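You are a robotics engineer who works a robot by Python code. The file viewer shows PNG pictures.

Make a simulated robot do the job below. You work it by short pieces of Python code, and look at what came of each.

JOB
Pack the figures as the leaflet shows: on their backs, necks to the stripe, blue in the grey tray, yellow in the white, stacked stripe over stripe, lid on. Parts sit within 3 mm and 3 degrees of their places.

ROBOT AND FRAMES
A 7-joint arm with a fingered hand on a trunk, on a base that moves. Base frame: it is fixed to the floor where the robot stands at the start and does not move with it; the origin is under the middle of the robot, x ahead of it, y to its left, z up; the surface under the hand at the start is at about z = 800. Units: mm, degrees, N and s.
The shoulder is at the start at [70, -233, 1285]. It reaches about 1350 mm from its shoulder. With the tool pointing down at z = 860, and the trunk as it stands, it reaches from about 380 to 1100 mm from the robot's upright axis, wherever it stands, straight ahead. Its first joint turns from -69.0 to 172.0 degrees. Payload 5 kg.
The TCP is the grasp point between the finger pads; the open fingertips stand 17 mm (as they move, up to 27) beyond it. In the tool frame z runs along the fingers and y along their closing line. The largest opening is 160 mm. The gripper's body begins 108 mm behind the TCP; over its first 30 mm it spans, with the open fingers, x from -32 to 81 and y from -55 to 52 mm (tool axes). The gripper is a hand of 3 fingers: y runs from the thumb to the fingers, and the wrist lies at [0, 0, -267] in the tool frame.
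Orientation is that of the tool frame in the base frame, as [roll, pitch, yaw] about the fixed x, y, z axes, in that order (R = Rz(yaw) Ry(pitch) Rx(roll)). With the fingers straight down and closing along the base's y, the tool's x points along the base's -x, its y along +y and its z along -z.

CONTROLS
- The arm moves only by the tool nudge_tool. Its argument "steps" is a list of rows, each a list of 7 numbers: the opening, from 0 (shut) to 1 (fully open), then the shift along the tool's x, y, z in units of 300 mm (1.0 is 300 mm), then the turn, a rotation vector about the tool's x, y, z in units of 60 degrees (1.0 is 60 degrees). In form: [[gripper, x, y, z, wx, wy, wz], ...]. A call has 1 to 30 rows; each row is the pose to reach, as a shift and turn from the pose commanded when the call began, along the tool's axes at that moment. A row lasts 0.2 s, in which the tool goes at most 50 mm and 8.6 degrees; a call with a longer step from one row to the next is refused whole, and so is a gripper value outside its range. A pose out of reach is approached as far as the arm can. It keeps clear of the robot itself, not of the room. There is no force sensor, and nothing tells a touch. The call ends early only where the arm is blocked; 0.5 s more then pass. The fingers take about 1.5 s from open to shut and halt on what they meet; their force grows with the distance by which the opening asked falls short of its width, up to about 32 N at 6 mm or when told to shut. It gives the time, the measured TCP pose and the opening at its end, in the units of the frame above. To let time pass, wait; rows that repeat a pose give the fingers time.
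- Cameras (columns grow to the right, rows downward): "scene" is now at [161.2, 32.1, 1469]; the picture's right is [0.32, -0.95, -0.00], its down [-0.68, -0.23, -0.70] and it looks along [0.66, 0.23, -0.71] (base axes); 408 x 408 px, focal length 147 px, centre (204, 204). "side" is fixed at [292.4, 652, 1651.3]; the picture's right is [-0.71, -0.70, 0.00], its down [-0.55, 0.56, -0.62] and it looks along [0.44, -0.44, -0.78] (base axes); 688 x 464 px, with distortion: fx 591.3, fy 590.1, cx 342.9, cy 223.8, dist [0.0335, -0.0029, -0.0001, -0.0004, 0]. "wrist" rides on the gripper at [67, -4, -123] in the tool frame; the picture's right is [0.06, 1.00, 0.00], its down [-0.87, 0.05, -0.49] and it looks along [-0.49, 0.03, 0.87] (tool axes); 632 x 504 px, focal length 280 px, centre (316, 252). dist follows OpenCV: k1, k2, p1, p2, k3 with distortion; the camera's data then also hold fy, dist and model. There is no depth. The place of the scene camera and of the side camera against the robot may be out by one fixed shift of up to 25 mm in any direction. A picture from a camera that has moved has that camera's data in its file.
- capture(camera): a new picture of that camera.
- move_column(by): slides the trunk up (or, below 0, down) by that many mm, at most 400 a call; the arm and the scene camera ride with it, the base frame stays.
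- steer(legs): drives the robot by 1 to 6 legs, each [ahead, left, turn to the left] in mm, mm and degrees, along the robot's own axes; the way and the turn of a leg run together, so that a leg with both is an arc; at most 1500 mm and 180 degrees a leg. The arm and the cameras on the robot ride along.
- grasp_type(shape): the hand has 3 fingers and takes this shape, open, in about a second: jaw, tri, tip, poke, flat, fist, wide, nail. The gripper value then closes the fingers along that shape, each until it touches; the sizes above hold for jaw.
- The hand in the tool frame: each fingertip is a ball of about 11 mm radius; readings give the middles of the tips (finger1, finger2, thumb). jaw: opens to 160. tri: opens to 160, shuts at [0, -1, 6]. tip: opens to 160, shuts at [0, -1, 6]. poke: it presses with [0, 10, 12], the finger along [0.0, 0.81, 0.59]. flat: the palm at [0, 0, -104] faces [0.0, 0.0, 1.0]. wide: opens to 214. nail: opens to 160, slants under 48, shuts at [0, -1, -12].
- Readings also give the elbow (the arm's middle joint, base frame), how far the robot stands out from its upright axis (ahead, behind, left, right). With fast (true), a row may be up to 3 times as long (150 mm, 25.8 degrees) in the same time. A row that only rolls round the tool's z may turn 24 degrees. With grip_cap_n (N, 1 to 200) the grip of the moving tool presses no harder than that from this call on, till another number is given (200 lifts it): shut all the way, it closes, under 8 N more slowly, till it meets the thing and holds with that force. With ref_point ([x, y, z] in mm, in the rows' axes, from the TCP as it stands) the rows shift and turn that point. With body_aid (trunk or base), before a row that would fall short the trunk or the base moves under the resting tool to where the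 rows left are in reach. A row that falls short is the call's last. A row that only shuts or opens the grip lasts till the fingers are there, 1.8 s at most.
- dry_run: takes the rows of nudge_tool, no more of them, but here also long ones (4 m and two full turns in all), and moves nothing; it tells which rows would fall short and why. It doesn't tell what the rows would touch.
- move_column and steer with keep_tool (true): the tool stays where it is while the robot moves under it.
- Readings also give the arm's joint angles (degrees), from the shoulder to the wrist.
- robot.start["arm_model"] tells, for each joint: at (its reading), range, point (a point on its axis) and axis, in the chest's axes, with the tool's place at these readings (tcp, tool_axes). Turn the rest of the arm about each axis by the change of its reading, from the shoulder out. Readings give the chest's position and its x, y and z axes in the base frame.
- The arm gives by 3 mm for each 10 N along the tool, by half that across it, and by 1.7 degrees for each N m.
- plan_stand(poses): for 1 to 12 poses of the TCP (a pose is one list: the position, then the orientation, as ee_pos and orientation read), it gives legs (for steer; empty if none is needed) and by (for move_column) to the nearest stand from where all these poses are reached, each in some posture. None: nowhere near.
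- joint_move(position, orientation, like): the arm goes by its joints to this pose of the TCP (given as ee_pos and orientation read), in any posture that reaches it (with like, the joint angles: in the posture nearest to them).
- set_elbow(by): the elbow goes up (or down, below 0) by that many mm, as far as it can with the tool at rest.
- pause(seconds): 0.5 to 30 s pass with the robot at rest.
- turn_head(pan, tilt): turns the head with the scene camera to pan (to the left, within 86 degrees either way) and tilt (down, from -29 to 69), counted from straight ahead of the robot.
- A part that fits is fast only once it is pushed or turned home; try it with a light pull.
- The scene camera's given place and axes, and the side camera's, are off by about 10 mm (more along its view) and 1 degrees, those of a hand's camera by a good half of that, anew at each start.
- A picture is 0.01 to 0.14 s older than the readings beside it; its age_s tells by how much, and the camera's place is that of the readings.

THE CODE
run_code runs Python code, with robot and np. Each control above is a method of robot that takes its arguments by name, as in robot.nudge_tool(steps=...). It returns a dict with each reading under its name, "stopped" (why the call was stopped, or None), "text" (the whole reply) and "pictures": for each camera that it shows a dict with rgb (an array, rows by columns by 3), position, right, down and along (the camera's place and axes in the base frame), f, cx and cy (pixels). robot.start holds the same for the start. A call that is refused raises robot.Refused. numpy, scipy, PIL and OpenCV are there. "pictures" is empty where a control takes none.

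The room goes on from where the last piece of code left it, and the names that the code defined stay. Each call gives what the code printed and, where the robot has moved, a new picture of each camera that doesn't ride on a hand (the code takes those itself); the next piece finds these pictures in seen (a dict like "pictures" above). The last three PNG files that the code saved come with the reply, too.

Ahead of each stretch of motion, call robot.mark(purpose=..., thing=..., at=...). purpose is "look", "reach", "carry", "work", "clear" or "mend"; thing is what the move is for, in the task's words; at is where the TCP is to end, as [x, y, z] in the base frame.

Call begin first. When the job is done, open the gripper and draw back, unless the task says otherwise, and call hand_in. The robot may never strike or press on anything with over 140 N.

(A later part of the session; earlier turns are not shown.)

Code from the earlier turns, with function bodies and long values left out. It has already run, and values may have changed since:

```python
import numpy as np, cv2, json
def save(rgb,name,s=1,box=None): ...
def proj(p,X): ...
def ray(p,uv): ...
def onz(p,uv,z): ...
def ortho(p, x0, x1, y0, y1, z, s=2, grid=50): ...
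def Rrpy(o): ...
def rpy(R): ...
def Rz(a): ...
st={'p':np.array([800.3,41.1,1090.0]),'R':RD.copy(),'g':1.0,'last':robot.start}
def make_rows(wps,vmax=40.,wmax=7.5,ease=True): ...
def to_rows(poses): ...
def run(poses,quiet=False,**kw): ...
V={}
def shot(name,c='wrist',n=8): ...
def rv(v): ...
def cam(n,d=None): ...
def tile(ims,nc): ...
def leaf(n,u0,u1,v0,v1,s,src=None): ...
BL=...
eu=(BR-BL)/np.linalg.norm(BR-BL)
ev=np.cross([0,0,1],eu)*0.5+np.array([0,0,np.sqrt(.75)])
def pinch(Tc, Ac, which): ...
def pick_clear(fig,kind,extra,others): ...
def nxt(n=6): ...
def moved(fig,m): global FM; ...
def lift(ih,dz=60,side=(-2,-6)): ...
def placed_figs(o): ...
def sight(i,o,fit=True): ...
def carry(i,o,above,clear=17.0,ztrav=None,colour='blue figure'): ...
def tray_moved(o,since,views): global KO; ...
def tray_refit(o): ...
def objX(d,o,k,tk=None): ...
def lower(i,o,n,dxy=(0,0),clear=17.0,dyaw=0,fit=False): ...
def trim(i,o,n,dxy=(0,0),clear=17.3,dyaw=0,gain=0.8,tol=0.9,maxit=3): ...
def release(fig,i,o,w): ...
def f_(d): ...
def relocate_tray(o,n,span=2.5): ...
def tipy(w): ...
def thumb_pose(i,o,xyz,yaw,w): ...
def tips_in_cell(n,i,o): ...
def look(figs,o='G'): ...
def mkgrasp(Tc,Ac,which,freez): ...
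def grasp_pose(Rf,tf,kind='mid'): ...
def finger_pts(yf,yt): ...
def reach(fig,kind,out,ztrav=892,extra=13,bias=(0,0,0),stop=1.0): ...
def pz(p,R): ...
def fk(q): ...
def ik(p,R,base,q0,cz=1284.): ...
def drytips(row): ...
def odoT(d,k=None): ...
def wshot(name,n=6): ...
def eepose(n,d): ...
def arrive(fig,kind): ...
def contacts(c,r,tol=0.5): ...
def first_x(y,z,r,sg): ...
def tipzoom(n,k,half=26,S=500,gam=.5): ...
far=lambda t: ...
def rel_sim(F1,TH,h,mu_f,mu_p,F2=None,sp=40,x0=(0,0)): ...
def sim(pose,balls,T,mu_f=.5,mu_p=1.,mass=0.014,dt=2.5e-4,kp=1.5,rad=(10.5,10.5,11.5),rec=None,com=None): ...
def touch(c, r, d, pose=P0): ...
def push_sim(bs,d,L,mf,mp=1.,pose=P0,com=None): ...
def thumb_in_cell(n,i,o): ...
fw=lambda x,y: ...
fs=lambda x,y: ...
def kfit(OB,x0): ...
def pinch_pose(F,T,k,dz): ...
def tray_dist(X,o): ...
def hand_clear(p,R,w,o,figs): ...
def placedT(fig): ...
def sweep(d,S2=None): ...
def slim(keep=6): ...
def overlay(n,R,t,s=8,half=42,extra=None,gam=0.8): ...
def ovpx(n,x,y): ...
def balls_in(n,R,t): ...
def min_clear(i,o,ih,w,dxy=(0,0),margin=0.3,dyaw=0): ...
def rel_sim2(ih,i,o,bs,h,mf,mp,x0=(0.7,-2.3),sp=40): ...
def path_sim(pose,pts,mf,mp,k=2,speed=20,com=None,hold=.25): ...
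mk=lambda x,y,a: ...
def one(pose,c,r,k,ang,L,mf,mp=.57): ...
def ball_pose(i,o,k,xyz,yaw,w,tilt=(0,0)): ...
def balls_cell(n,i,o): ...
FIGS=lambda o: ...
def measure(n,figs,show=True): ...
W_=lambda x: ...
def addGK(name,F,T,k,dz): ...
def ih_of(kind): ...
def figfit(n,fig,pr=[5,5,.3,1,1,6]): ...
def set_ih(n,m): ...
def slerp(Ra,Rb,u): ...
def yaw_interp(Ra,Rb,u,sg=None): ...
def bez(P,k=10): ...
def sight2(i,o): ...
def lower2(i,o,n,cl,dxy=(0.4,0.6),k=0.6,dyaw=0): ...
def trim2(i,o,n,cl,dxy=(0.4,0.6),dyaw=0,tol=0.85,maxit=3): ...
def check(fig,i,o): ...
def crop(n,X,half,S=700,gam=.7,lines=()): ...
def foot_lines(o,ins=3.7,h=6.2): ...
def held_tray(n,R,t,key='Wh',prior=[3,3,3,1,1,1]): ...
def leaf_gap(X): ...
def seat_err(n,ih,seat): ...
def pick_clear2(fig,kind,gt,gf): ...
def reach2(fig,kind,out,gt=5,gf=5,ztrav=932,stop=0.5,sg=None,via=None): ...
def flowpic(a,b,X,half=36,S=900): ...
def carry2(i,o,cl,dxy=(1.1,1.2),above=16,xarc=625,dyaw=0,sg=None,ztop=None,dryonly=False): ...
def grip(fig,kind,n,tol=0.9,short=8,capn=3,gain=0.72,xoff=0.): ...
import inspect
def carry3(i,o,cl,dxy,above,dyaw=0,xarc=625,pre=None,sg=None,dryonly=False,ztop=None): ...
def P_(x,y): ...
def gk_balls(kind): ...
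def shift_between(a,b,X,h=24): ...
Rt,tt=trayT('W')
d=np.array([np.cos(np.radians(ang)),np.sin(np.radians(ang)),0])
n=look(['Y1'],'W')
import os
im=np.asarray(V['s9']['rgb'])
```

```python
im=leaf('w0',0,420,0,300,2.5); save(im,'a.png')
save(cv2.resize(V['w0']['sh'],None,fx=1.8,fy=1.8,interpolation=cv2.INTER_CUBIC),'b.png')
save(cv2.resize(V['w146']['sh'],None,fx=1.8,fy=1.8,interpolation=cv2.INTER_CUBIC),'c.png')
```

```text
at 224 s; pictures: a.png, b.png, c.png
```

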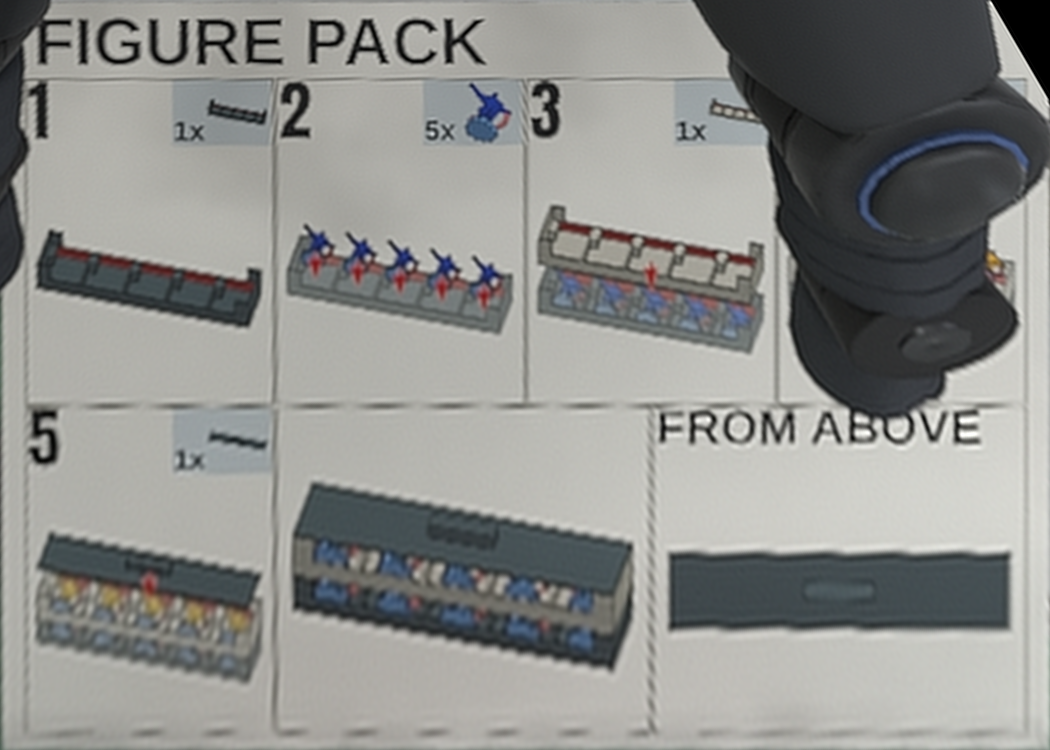

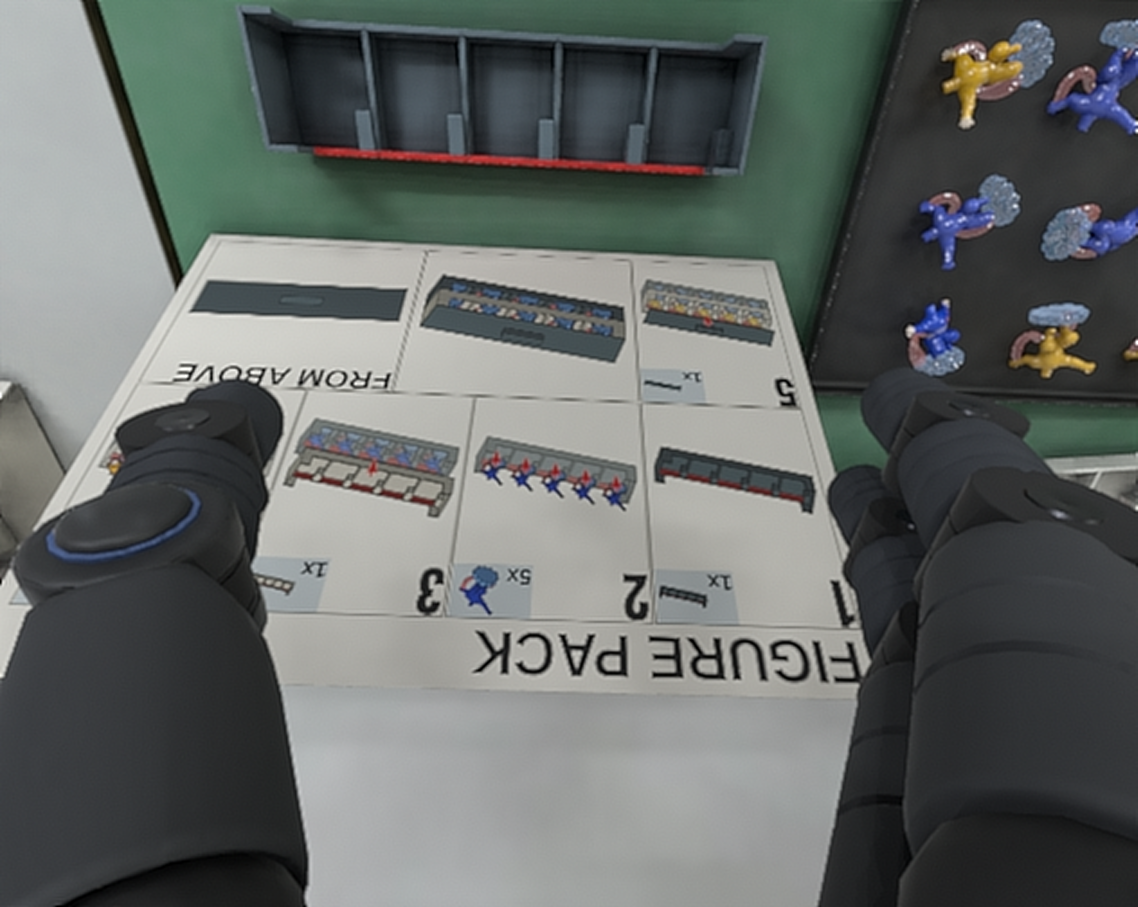

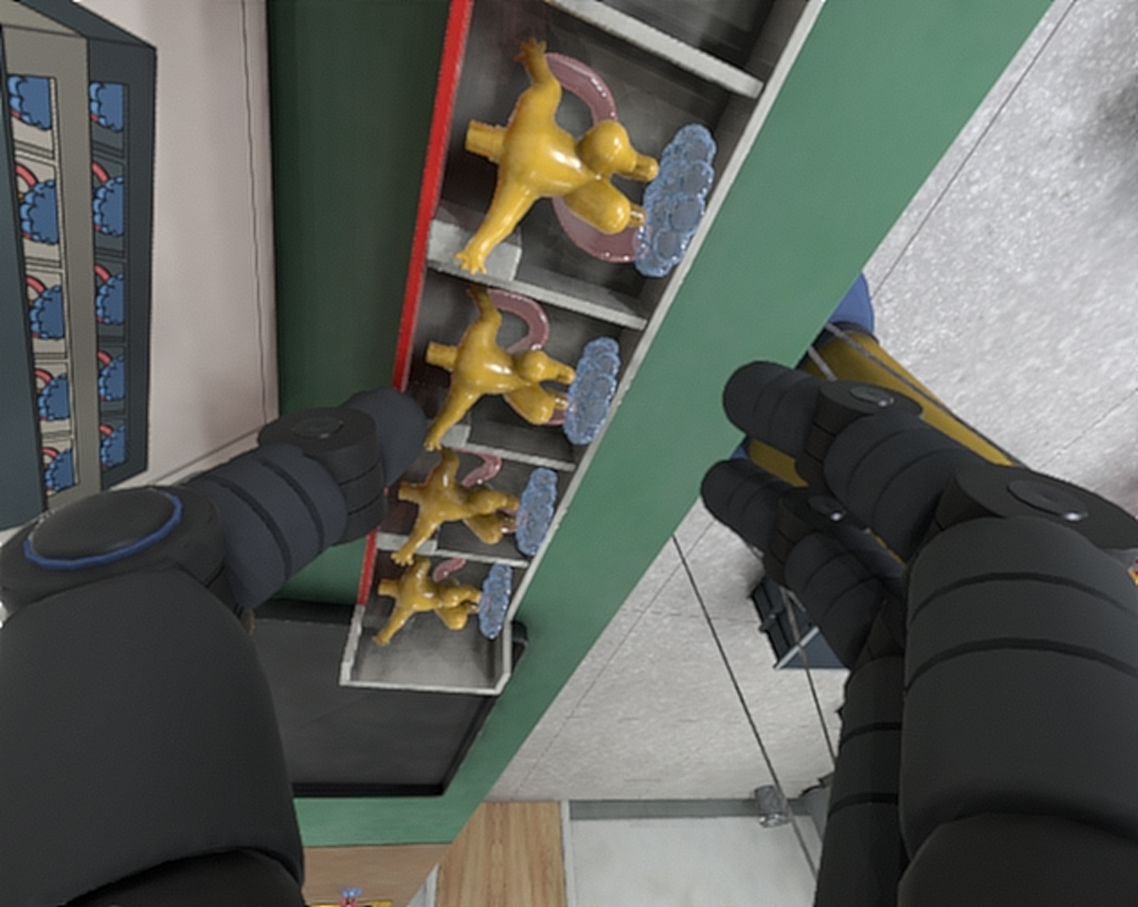

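```python
am=robot.start['arm_model']; print(am)
print({k:v for k,v in st['last'].items() if k not in('pictures','text')})
for w in (12,40):
    fp=finger_pts(*tipy(w)); print(w); print(fp[fp[:,4]==2].round(1).tolist()); print(fp[fp[:,4]==0].round(1).tolist())
save(cv2.resize(V['w2']['sh'],None,fx=1.8,fy=1.8,interpolation=cv2.INTER_CUBIC),'a.png')
save(cv2.resize(V['w1']['sh'],None,fx=1.8,fy=1.8,interpolation=cv2.INTER_CUBIC),'b.png')
```

```text
{'at': [111.38, 14.14, -102.38, 88.3, -83.74, 20.65, 73.05], 'range': [[-66.0, 170.0], [-23.0, 147.0], [-147.0, 147.0], [2.0, 144.0], [-84.0, 84.0], [-115.0, 115.0], [-172.0, 172.0]], 'point': [[63.3, -142.6, 1.2], [63.3, -230.5, 1.4], [215.1, -271.5, 61.8], [580.7, -331.6, 198.6], [753.3, 56.6, 168.8], [785.9, 46.5, 80.9], [786.4, 46.3, 25.9]], 'axis': [[0.0, -1.0, 0.0021], [0.3694, -0.002, -0.9293], [0.9011, -0.2436, 0.3587], [-0.3121, 0.2099, 0.9266], [0.8918, -0.2716, 0.3619], [0.2917, 0.9565, -0.0009], [0.0092, -0.0037, -1.0]], 'slides': [False, False, False, False, False, False, False], 'tcp': [788.4, 45.6, -185.8], 'tool_axes': [[-1.0, 0.0002, -0.0092], [0.0002, 1.0, -0.0037], [0.0092, -0.0037, -1.0]]}
{'stopped': None, 't': 224.1, 'ee_pos': [686.2, -4.8, 896.5], 'orientation': [173.9, 11.9, -74.8], 'width': 79.4, 'shape': 'tip', 'fingertips': [[14.7, 50.8, 5.8], [-14.0, 50.3, 5.8], [-0.6, -51.9, 5.1]], 'joint angles': [111.8, 58.9, -122.8, 127.6, -67.0, 12.3, -39.0], 'elbow': [520.1, -406.1, 1381.9], "joints allow a turn about the tool's z of": [210.0, -130.0], 'trunk travel left (down, up)': [-675.0, 265.0], 'robot x, y, heading': [144.2, 286.2, 0.6], 'stands out': [645.0, 280.0, 280.0, 797.0], 'chest position': [146.4, 280.0, 1285.1], 'chest axes': [[0.9999, 0.0117, -0.0036], [-0.0117, 0.9999, 0.0049], [0.0036, -0.0049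, 1.0]], 'head pan, tilt': [18.8, 45.2]}
12
[[0.0, -17.5, 4.5, 12.0, 2.0], [0.0, -19.7, 0.8, 12.2, 2.0], [0.0, -21.9, -2.9, 12.5, 2.0], [0.0, -24.1, -6.6, 12.8, 2.0], [0.0, -26.3, -10.2, 13.0, 2.0], [0.0, -28.4, -13.9, 13.2, 2.0], [0.0, -30.6, -17.6, 13.5, 2.0], [0.0, -30.6, -17.6, 13.5, 2.0], [0.0, -36.3, -24.2, 13.9, 2.0], [0.0, -41.9, -30.7, 14.3, 2.0], [0.0, -47.5, -37.3, 14.8, 2.0], [0.0, -53.2, -43.9, 15.2, 2.0], [0.0, -58.8, -50.4, 15.6, 2.0], [0.0, -64.4, -57.0, 16.0, 2.0], [-5.0, -21.9, 18.7, 1.2, 2.0], [0.0, -21.9, 18.7, 1.2, 2.0], [5.0, -21.9, 18.7, 1.2, 2.0]]
[[15.0, 16.6, 6.0, 11.0, 0.0], [15.0, 20.1, 3.0, 11.4, 0.0], [15.0, 23.6, -0.0, 11.8, 0.0], [15.0, 27.1, -3.0, 12.2, 0.0], [15.0, 30.6, -6.0, 12.7, 0.0], [15.0, 34.1, -9.0, 13.1, 0.0], [15.0, 37.7, -12.0, 13.5, 0.0], [15.0, 37.7, -12.0, 13.5, 0.0], [15.0, 41.4, -19.5, 13.9, 0.0], [15.0, 45.1, -27.0, 14.3, 0.0], [15.0, 48.9, -34.5, 14.8, 0.0], [15.0, 52.6, -42.0, 15.2, 0.0], [15.0, 56.4, -49.5, 15.6, 0.0], [15.0, 60.1, -57.0, 16.0, 0.0], [10.0, 15.5, 20.1, 1.2, 0.0], [15.0, 15.5, 20.1, 1.2, 0.0], [20.0, 15.5, 20.1, 1.2, 0.0]]
40
[[0.0, -31.5, 4.5, 12.0, 2.0], [0.0, -33.4, 0.6, 12.2, 2.0], [0.0, -35.2, -3.3, 12.5, 2.0], [0.0, -37.1, -7.2, 12.8, 2.0], [0.0, -39.0, -11.1, 13.0, 2.0], [0.0, -40.9, -15.0, 13.2, 2.0], [0.0, -42.7, -18.9, 13.5, 2.0], [0.0, -42.7, -18.9, 13.5, 2.0], [0.0, -47.2, -25.3, 13.9, 2.0], [0.0, -51.7, -31.6, 14.3, 2.0], [0.0, -56.2, -38.0, 14.8, 2.0], [0.0, -60.7, -44.3, 15.2, 2.0], [0.0, -65.2, -50.7, 15.6, 2.0], [0.0, -69.7, -57.0, 16.0, 2.0], [-5.0, -37.1, 18.3, 1.2, 2.0], [0.0, -37.1, 18.3, 1.2, 2.0], [5.0, -37.1, 18.3, 1.2, 2.0]]
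[[15.0, 30.6, 6.0, 11.0, 0.0], [15.0, 33.7, 2.6, 11.4, 0.0], [15.0, 36.8, -0.9, 11.8, 0.0], [15.0, 39.9, -4.3, 12.2, 0.0], [15.0, 43.1, -7.8, 12.7, 0.0], [15.0, 46.2, -11.2, 13.1, 0.0], [15.0, 49.3, -14.7, 13.5, 0.0], [15.0, 49.3, -14.7, 13.5, 0.0], [15.0, 52.0, -21.7, 13.9, 0.0], [15.0, 54.6, -28.8, 14.3, 0.0], [15.0, 57.3, -35.8, 14.8, 0.0], [15.0, 60.0, -42.9, 15.2, 0.0], [15.0, 62.7, -49.9, 15.6, 0.0], [15.0, 65.4, -57.0, 16.0, 0.0], [10.0, 31.3, 20.1, 1.2, 0.0], [15.0, 31.3, 20.1, 1.2, 0.0], [20.0, 31.3, 20.1, 1.2, 0.0]]
at 224 s; pictures: a.png, b.png
```

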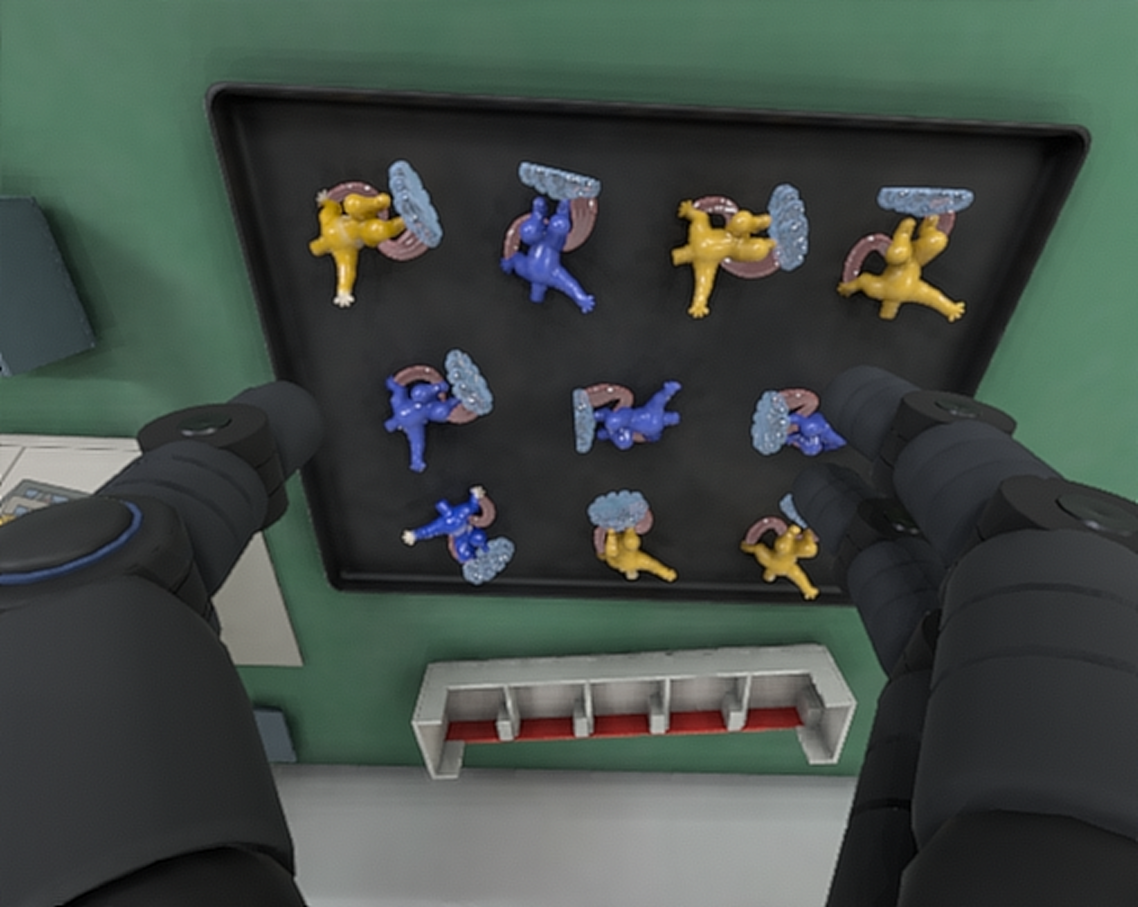

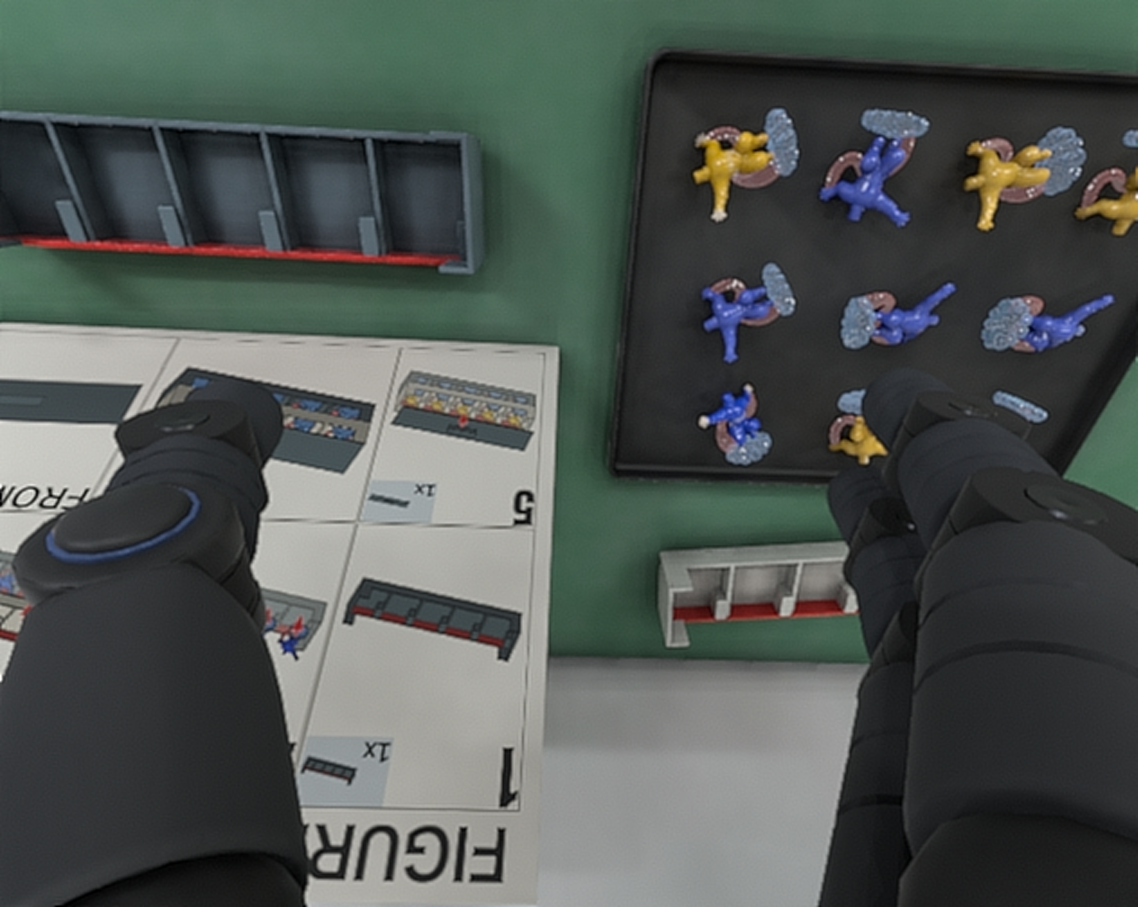

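```python
ims=[]
for k in ('s0','s2','s4','s5','s6','s7','s8','s9'):
    p=V[k]; te=p['ee']; Re=p['Ree']; print(k,te,rpy(Re).round(0))
    L=[np.array([[0,0,0],[0,0,-330]])@Re.T+te]
    for z in (-108,-138,-180,-212,-267):
        L.append(np.array([[-50,0,z],[50,0,z]])@Re.T+te); L.append(np.array([[0,-50,z],[0,50,z]])@Re.T+te)
    L.append(np.array([[0,0,-123],[67,-4,-123]])@Re.T+te)
    try: ims.append(crop(k,te+Re@[0,0,-170],210,560,.6,L))
    except Exception as e: print(e)
save(tile(ims[:4],2),'a.png'); save(tile(ims[4:],2),'b.png')
```

```text
s0 [ 800.3   41.1 1090. ] [180.  -0. 180.]
s2 [698.2 -64.1 860.6] [179.   0. -89.]
s4 [978.3 444.9 865.7] [180.   0. -82.]
s5 [701.5  -2.7 887.2] [180.   0. -89.]
s6 [702.2  -3.6 871.8] [179.   0. -90.]
s7 [701.   -4.3 871. ] [179.   1. -90.]
s8 [696.5 -51.9 897.2] [172.   5. -75.]
s9 [686.2  -4.8 896.5] [174.  12. -75.]
at 224 s; pictures: a.png, b.png
```

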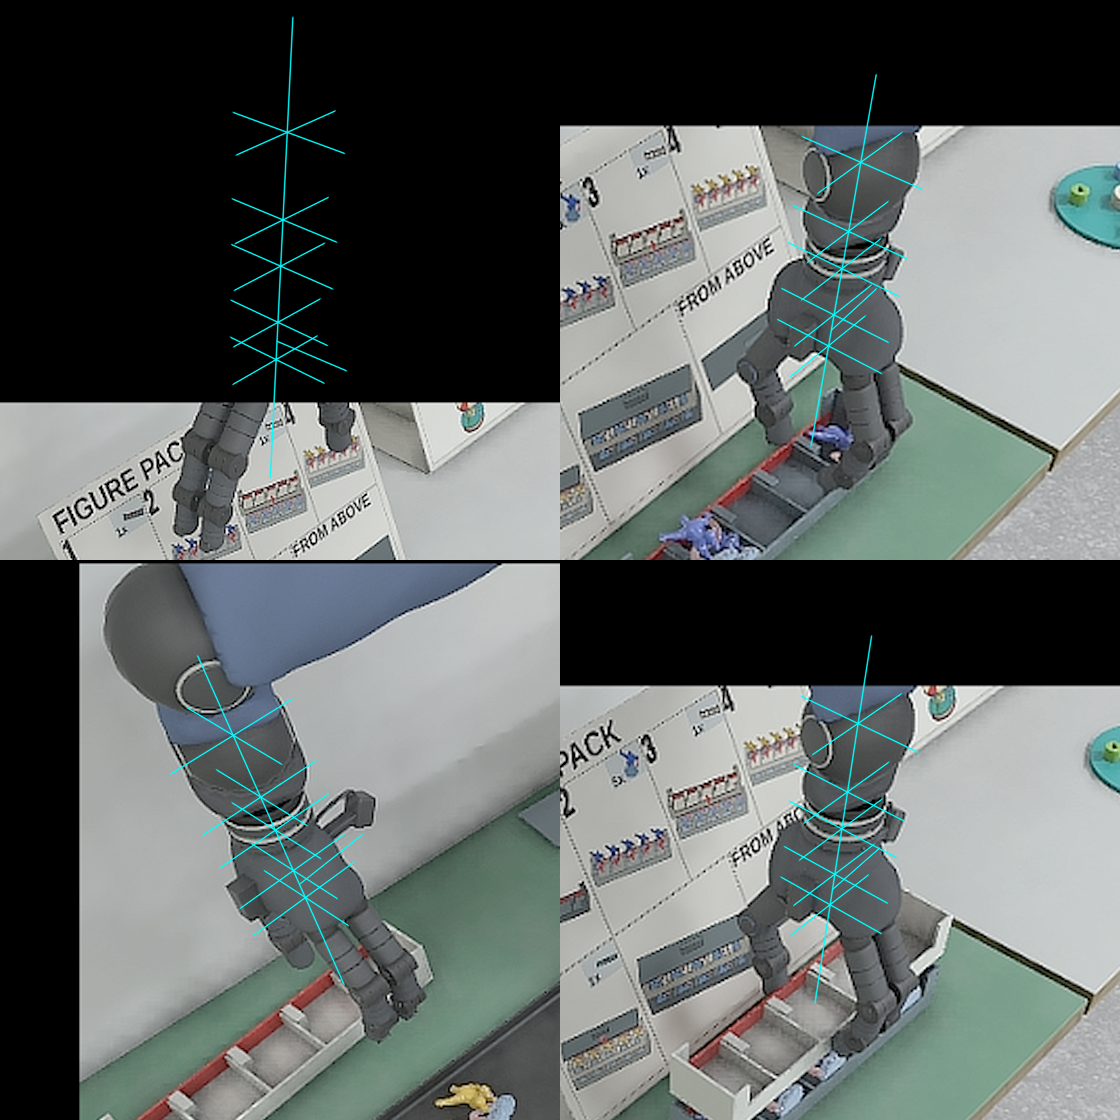

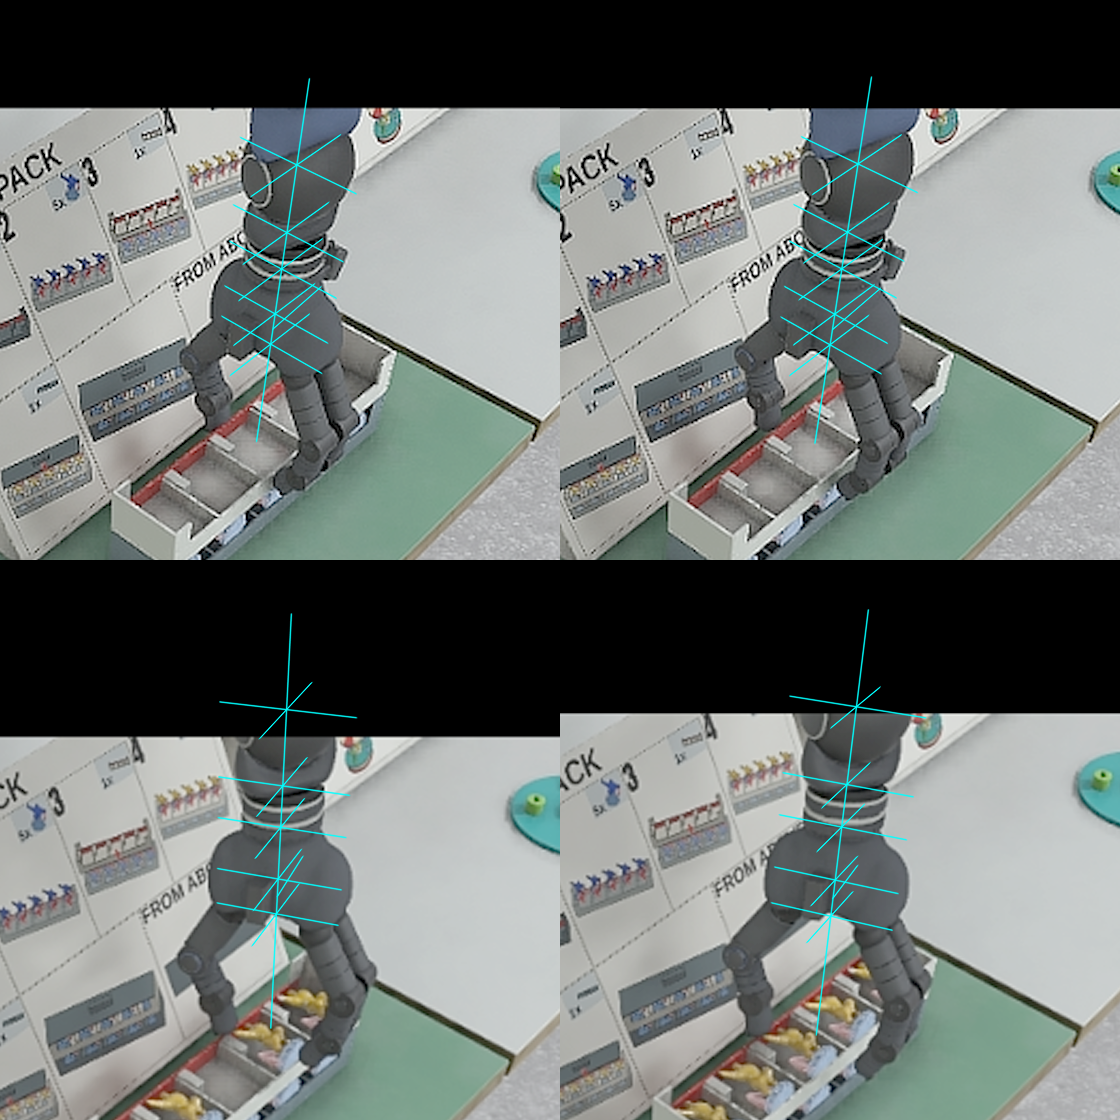

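```python
ims=[]
for k in ('s4','s7','s9'):
    p=V[k]; te=p['ee']; Re=p['Ree']
    ims.append(crop(k,te+Re@[-20,0,-135],90,720,.5,[]))
save(tile(ims,2),'a.png')
pc=shot('c3','scene',12); save(cv2.resize(np.asarray(V['c3']['rgb']),None,fx=3,fy=3,interpolation=cv2.INTER_CUBIC),'b.png')
```

```text
at 224 s; pictures: a.png, b.png
```

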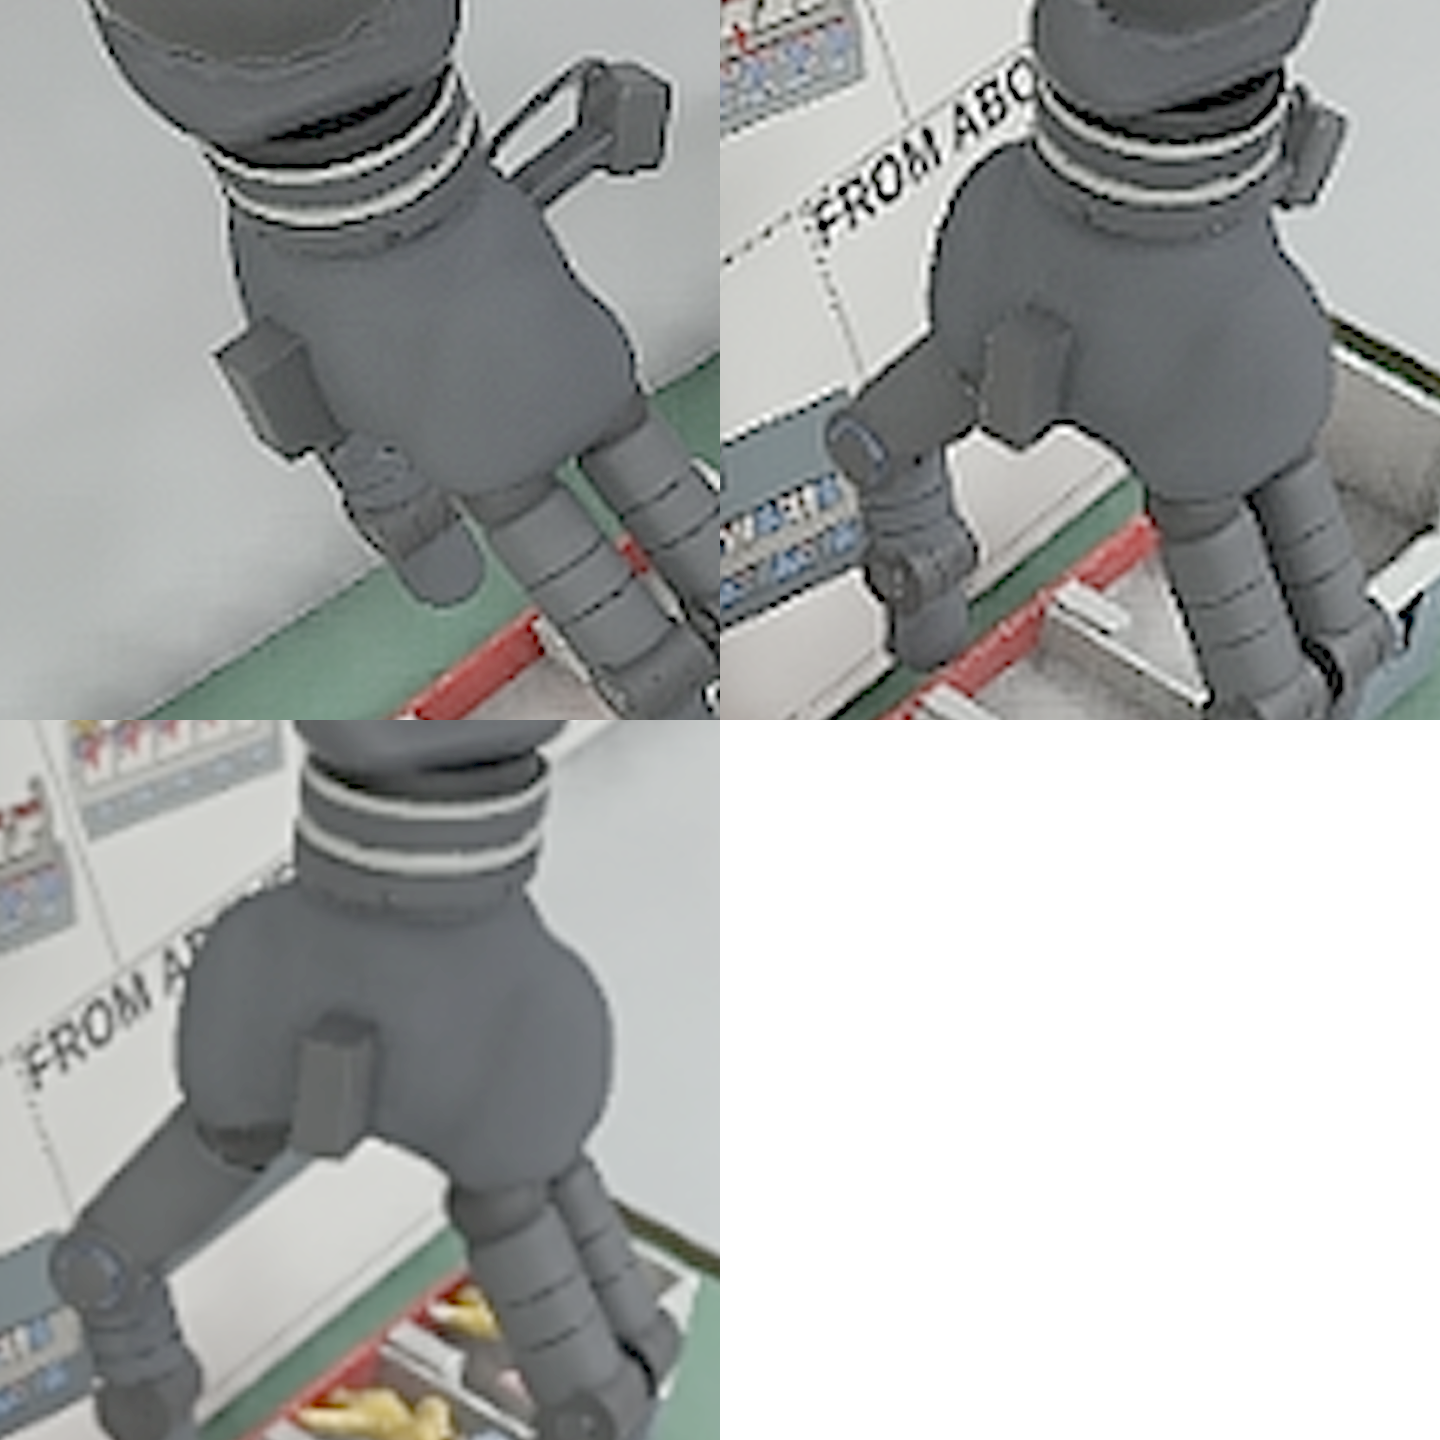

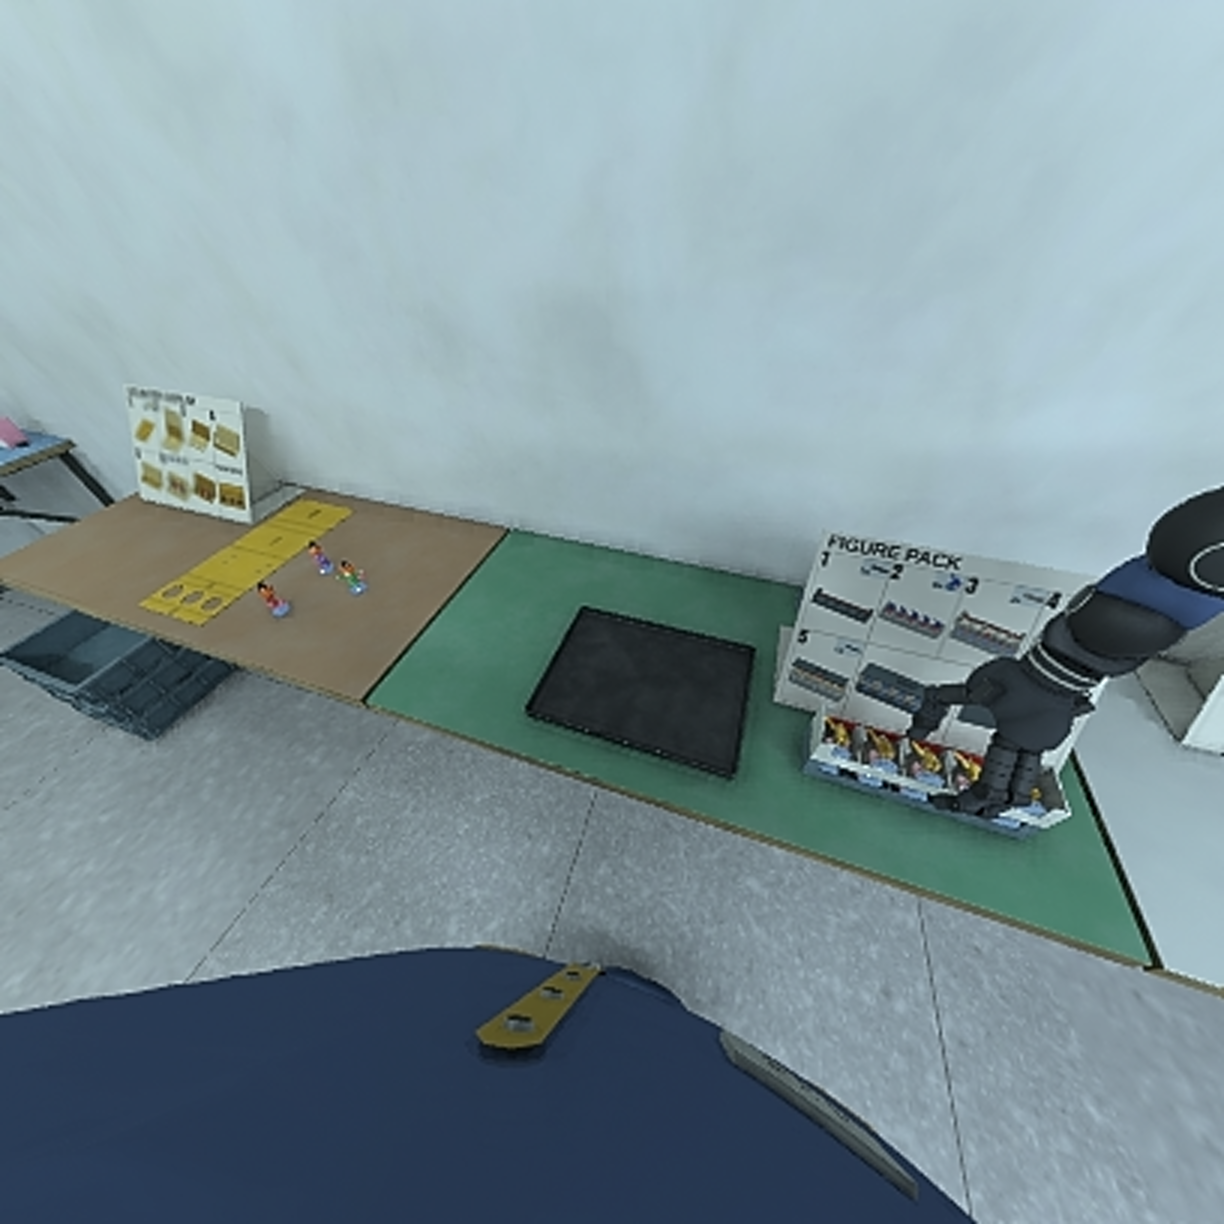

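```python
def tool_tri(obs):
    A=np.zeros((3,3)); b=np.zeros(3); L=[]
    for k,px in obs:
        uv,sg,h,S=V[k]['ov']; q=uv+sg*(np.array(px,float)-(S-1)/2)*h/((S-1)/2); c=cam(k); d=np.ravel(ray(c,q)); d/=np.linalg.norm(d)
        o=V[k]['Ree'].T@(c['position']-V[k]['ee']); d=V[k]['Ree'].T@d; M=np.eye(3)-np.outer(d,d); A+=M; b+=M@o; L.append((o,M))
    X=np.linalg.solve(A,b); return X.round(1),[round(np.linalg.norm(M@(X-o)),1) for o,M in L]
print(tool_tri([('s4',(250,378)),('s9',(352,330)),('s7',(310,358))]))
print(tool_tri([('s4',(292,458)),('s9',(342,437)),('s7',(300,446))]))
print(tool_tri([('s4',(670,85)),('s7',(628,118))]))
for k in ('c0','c2','c3'): print(k,V[k]['position'],V[k]['along'],cam(k)['position'])
```

```text
(array([ -49.1,    6.1, -156. ]), [np.float64(0.3), np.float64(0.7), np.float64(0.9)])
(array([ -48.9,    6.5, -128.2]), [np.float64(0.3), np.float64(0.8), np.float64(1.0)])
(array([  85.1,    1.9, -152. ]), [np.float64(0.4), np.float64(0.4)])
c0 [ 161.2   32.1 1469. ] [ 0.66  0.23 -0.71] [ 161.2   32.1 1469. ]
c2 [ 299.3  316.2 1471.4] [ 0.66  0.24 -0.71] [ 299.3  316.2 1471.4]
c3 [ 299.4  316.3 1469.1] [ 0.66  0.24 -0.71] [ 299.4  316.3 1469.1]
at 224 s; pictures: none, as the robot has not moved
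```

```python
from scipy import ndimage as ndi
def warp_plane(k,Xg):
    c=cam(k); uv=(proj(c,Xg.reshape(-1,3))-.5).astype(np.float32); src=V[k]['rgbf'] if 'rgbf' in V[k] else V[k]['rgb']
    return cv2.remap(np.asarray(src,np.float32).mean(2),uv[:,0].reshape(Xg.shape[:2]),uv[:,1].reshape(Xg.shape[:2]),cv2.INTER_CUBIC,borderValue=np.nan)
Y,Z=np.meshgrid(np.arange(1000,300,-4.),np.arange(1400,850,-4.))
def hp(a): a=np.log(np.nan_to_num(a,nan=np.nanmean(a))); return ndi.gaussian_filter(a,1.5)-ndi.gaussian_filter(a,12)
for a,b in (('c0','c3'),('s9','c3'),('s9','c0')):
    out=[]
    for X0 in range(1070,1220,10):
        G=np.dstack([np.full_like(Y,X0),Y,Z]); A=warp_plane(a,G); Bb=warp_plane(b,G); ok=ndi.binary_erosion(np.isfinite(A)&np.isfinite(Bb),iterations=6)
        best=max((np.corrcoef(hp(A)[ok],np.roll(hp(Bb),s,0)[ok])[0,1],s) for s in range(-6,7,2)); out.append((X0,round(best[0],2),best[1]))
    print(a,b,[(x,float(c),s) for x,c,s in out])
G=np.dstack([np.full_like(Y,1115),Y,Z]); save(np.hstack([cv2.resize(np.clip(128+hp(warp_plane(k,G))*4000,0,255).astype(np.uint8),None,fx=3,fy=3) for k in('c0','c3','s9')])[...,None].repeat(3,2),'a.png')
# table's back edge
for k,px in (('s9',[(200+5/6,60+462/6),(200+370/6,60+228/6)]),('w2',[(300/1.8,766/1.8),(850/1.8,778/1.8)]),('w1',[(552/1.8,657/1.8),(860/1.8,664/1.8)])):
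    print(k,onz(cam(k),np.array(px),803).round(1).tolist())
```

```text
c0 c3 [(1070, 0.64, 0), (1080, 0.62, 0), (1090, 0.6, 0), (1100, 0.6, 0), (1110, 0.6, -2), (1120, 0.61, -2), (1130, 0.62, -2), (1140, 0.62, -2), (1150, 0.62, -2), (1160, 0.6, -2), (1170, 0.58, -2), (1180, 0.55, -2), (1190, 0.52, -2), (1200, 0.49, -2), (1210, 0.46, -2)]
s9 c3 [(1070, 0.58, 2), (1080, 0.59, 2), (1090, 0.67, 2), (1100, 0.79, 2), (1110, 0.85, 2), (1120, 0.88, 4), (1130, 0.89, 4), (1140, 0.88, 4), (1150, 0.86, 4), (1160, 0.83, 4), (1170, 0.78, 6), (1180, 0.74, 6), (1190, 0.7, 6), (1200, 0.64, 6), (1210, 0.56, 6)]
s9 c0 [(1070, 0.31, 4), (1080, 0.18, 4), (1090, 0.2, 6), (1100, 0.27, 6), (1110, 0.35, 6), (1120, 0.41, 6), (1130, 0.43, 6), (1140, 0.41, 6), (1150, 0.37, 6), (1160, 0.31, 6), (1170, 0.24, 6), (1180, 0.14, 6), (1190, 0.03, 6), (1200, -0.1, 6), (1210, -0.23, 6)]
s9 [[1112.6, 219.2, 803.0], [1115.9, 52.6, 803.0]]
w2 [[1112.4, 171.0, 803.0], [1101.7, 666.4, 803.0]]
w1 [[1112.9, 206.8, 803.0], [1104.9, 528.8, 803.0]]
at 224 s; pictures: a.png
```

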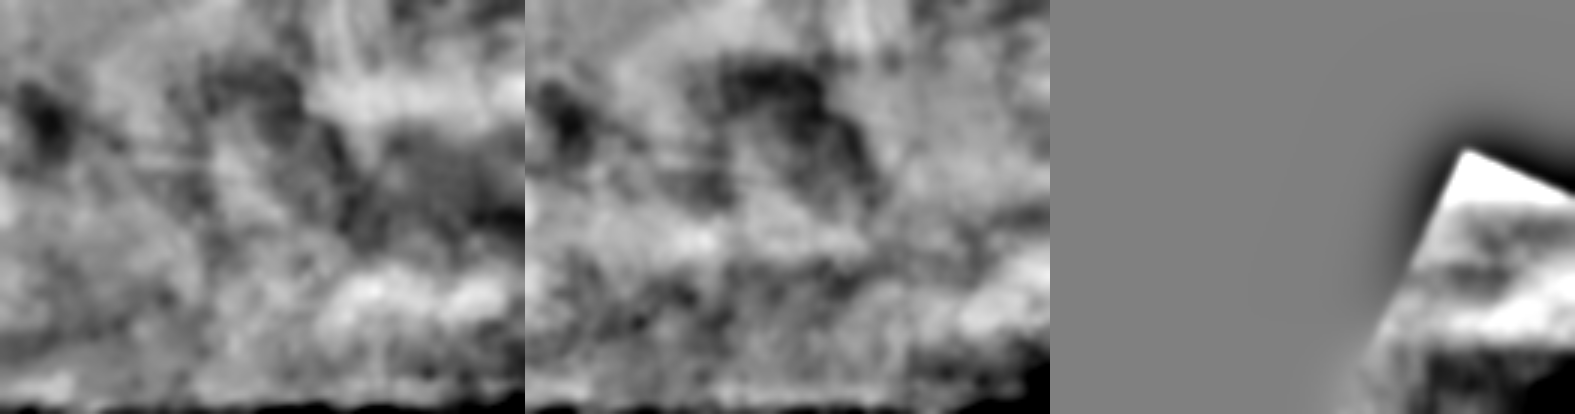

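```python
R180=Rrpy([180,0,180])
def hand_sph(w):
    fp=finger_pts(*tipy(w))[:,:4]; ex=[]
    for k in range(3):
        a=fp[14*k+13]; b=np.array([[15,38,-118,16],[-15,38,-118,16],[0,-38,-118,16]][k],float)
        ex+=[a*(1-u)+b*u for u in np.linspace(0,1,5)]
    ex+=[[0,y,z,34] for y in(-22,0,22) for z in(-125,-145)]+[[0,0,z,36] for z in(-170,-190)]+[[0,0,z,47] for z in(-225,-267,-300)]
    ex+=[[-41,0,z,10] for z in(-134,-150)]+[[72,-2,z,17] for z in(-128,-145)]+[[50,0,-155,10]]
    return np.vstack([fp,np.array(ex,float)])
def leaf_d(X):
    L=np.c_[(X-BL)@eu,(X-BL)@ev,(X-BL)@np.cross(eu,ev)]; d1=np.linalg.norm(L-np.clip(L,[-2,-5,-4],[424,303,4]),axis=1)
    d2=np.linalg.norm(X-np.clip(X,[784,-225,795],[982,199,808]),axis=1); return np.minimum(d1,d2)
def wall_d(X): return 1116.5-(X[:,1]-30)*.022-X[:,0]
def path_clear(poses,extra=None,q0=None):
    q=np.array(st['last']['joint angles']) if q0 is None else q0; out=[]
    for p,R,g in poses:
        S=hand_sph(g*160); 
        X=S[:,:3]@R.T+p; r=S[:,3]
        q,e,mg=ik(p,R,(138,283),q); pts=fk(q)[2]+[146.5,280,1285]; A=np.vstack([pts[3]*(1-u)+pts[4]*u for u in np.linspace(0,1,8)])
        row=[(leaf_d(X)-r).min(),(wall_d(X)-r).min(),(tray_dist(X,'W')-r).min(),(leaf_d(A)-62).min(),(wall_d(A)-62).min(),e,mg]
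        if extra is not None:
            E=extra@R.T+p; row+=[leaf_d(E).min(),wall_d(E).min(),tray_dist(E,'W').min()]
        out.append(row)
    return np.array(out),q
RL=rv([0,-4,0])@Rz(0.5)@R180; p0=st['p'].copy(); R0=st['R'].copy()
wps=[(p0+[2,-2,8],None,None,8),(p0+[2,-2,40],None,None,24)]; a=wps[-1][0]
P=[a,[700,5,1150],[1062,26,1215],[1058,26,1020]]
wps+=[(q,yaw_interp(R0,RL,min(1,u*1.35),None),None,46) for q,u in bez(P,16)]
ps=make_rows(wps,45,8.2); C,q=path_clear(ps)
for (p,R,g),c in zip(ps,C): print(p.round(0),rpy(R).round(0),c.round(0))
print(q.round(0)); print(robot.dry_run(steps=to_rows(ps[:30]))['text'])
C,q=path_clear([(np.array([1061,26,z]),RL,.5) for z in (980,950,920,880,828)],q0=q); print(C.round(0),q.round(0))
```

```text
[686.  -5. 901.] [174.  12. -75.] [ 69. 334.   7. 220. 334.   0.  17.]
[687.  -6. 916.] [174.  12. -75.] [ 75. 333.  21. 231. 335.   0.  17.]
[688.  -6. 941.] [174.  12. -76.] [ 87. 332.  45. 251. 339.   0.  17.]
[693.  -4. 976.] [174.  11. -84.] [100. 327.  81. 283. 348.   0.  16.]
[ 706.   -2. 1007.] [175.  11. -92.] [105. 316. 115. 308. 351.   0.  16.]
[ 723.    0. 1035.] [ 175.   10. -100.] [104. 301. 145. 328. 347.   0.  17.]
[ 745.    3. 1060.] [ 176.    9. -108.] [ 99. 284. 169. 343. 338.   0.  17.]
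[ 770.    5. 1082.] [ 176.    9. -116.] [ 90. 265. 185. 354. 324.   0.  17.]
[ 797.    8. 1100.] [ 177.    8. -124.] [ 78. 244. 201. 361. 305.   0.  17.]
[ 827.   10. 1115.] [ 177.    8. -132.] [ 63. 222. 219. 364. 283.   0.  17.]
[ 858.   13. 1126.] [ 178.    7. -140.] [ 49. 199. 234. 365. 257.   0.  17.]
[ 889.   15. 1133.] [ 178.    6. -148.] [ 43. 177. 251. 363. 229.   0.  17.]
[ 920.   17. 1136.] [ 179.    6. -156.] [ 45. 156. 269. 359. 200.   0.  17.]
[ 950.   19. 1135.] [ 179.    5. -164.] [ 44. 129. 288. 353. 170.   0.  17.]
[ 978.   21. 1130.] [ 180.    5. -172.] [ 41.  99. 306. 345. 140.   0.  16.]
[1008.   23. 1116.] [-180.    4. -179.] [ 54.  68. 324. 331. 107.   0.  16.]
[1040.   25. 1085.] [-180.    4. -179.] [ 74.  35. 333. 304.  72.   0.  16.]
[1056.   26. 1043.] [-180.    4. -179.] [ 83.  19. 328. 267.  54.   0.  17.]
[1058.   26. 1020.] [-180.    4. -179.] [ 66.  17. 322. 247.  50.   0.  18.]
[ 116.   29. -128.   82.  -66.   23.   51.]
every row is in reach
fingertips at the last pose, as now bent (base frame): [[1043.0, 76.0, 1012.0], [1073.0, 76.0, 1014.0], [1059.0, -27.0, 1014.0]]
[[ 35.  14. 313. 211.  44.   0.  19.]
 [ 22.  14. 301. 184.  41.   0.  19.]
 [ 21.  14. 283. 158.  39.   0.  20.]
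 [ 39.  14. 262. 124.  36.   0.  21.]
 [ 54.  14. 241.  82.  32.   0.  22.]] [ 100.   29. -123.   78.  -62.   11.   49.]
at 224 s; pictures: scene, side
```

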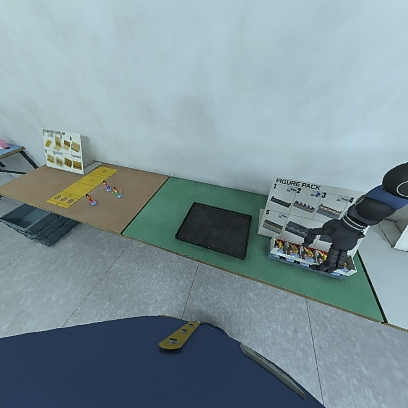

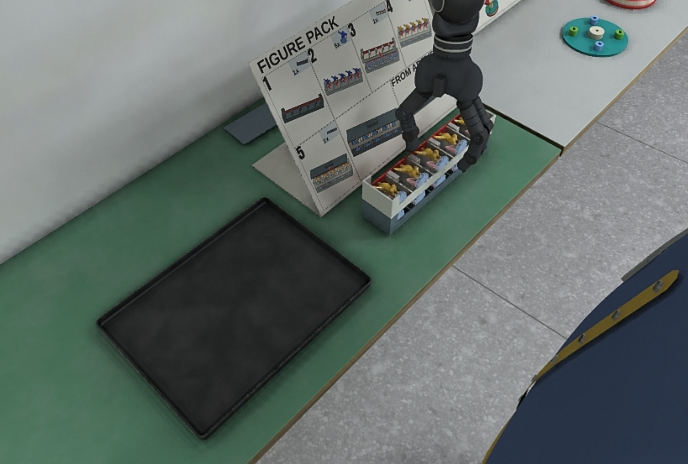

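```python
wps=[(p0+[2,-2,8],None,None,8),(p0+[2,-2,40],None,None,24)]; a=wps[-1][0]
P=[a,[700,5,1150],[1056,26,1215],[1053,26,1015]]
wps+=[(q,yaw_interp(R0,RL,min(1,u*1.3),None),None,46) for q,u in bez(P,16)]
ps=make_rows(wps,45,8.2); C,q=path_clear(ps); print(C.min(0).round(0))
robot.mark(purpose='reach',thing='lid',at=[1061,26,828])
r=run(ps); print(r['elbow'])
n=nxt(8); save(cv2.resize(V[n]['sh'],None,fx=2,fy=2,interpolation=cv2.INTER_CUBIC),'a.png')
```

```text
[ 37.  22.   7. 220.  54.   0.  16.]
{'t': 228.4, 'ee_pos': [1050.9, 21.6, 1012.5], 'orientation': [-180.0, 4.0, -179.5], 'width': 79.4, 'fingertips': [[14.7, 50.8, 5.8], [-14.0, 50.3, 5.8], [-0.6, -51.9, 5.1]], 'joint angles': [115.2, 31.8, -123.7, 84.2, -69.7, 19.5, 50.9], 'stopped': None}
err [-2.1 -4.4 -2.5] [0.03 0.   0.  ]
[673.8, -208.4, 1475.6]
at 228 s; pictures: scene, side, a.png
```

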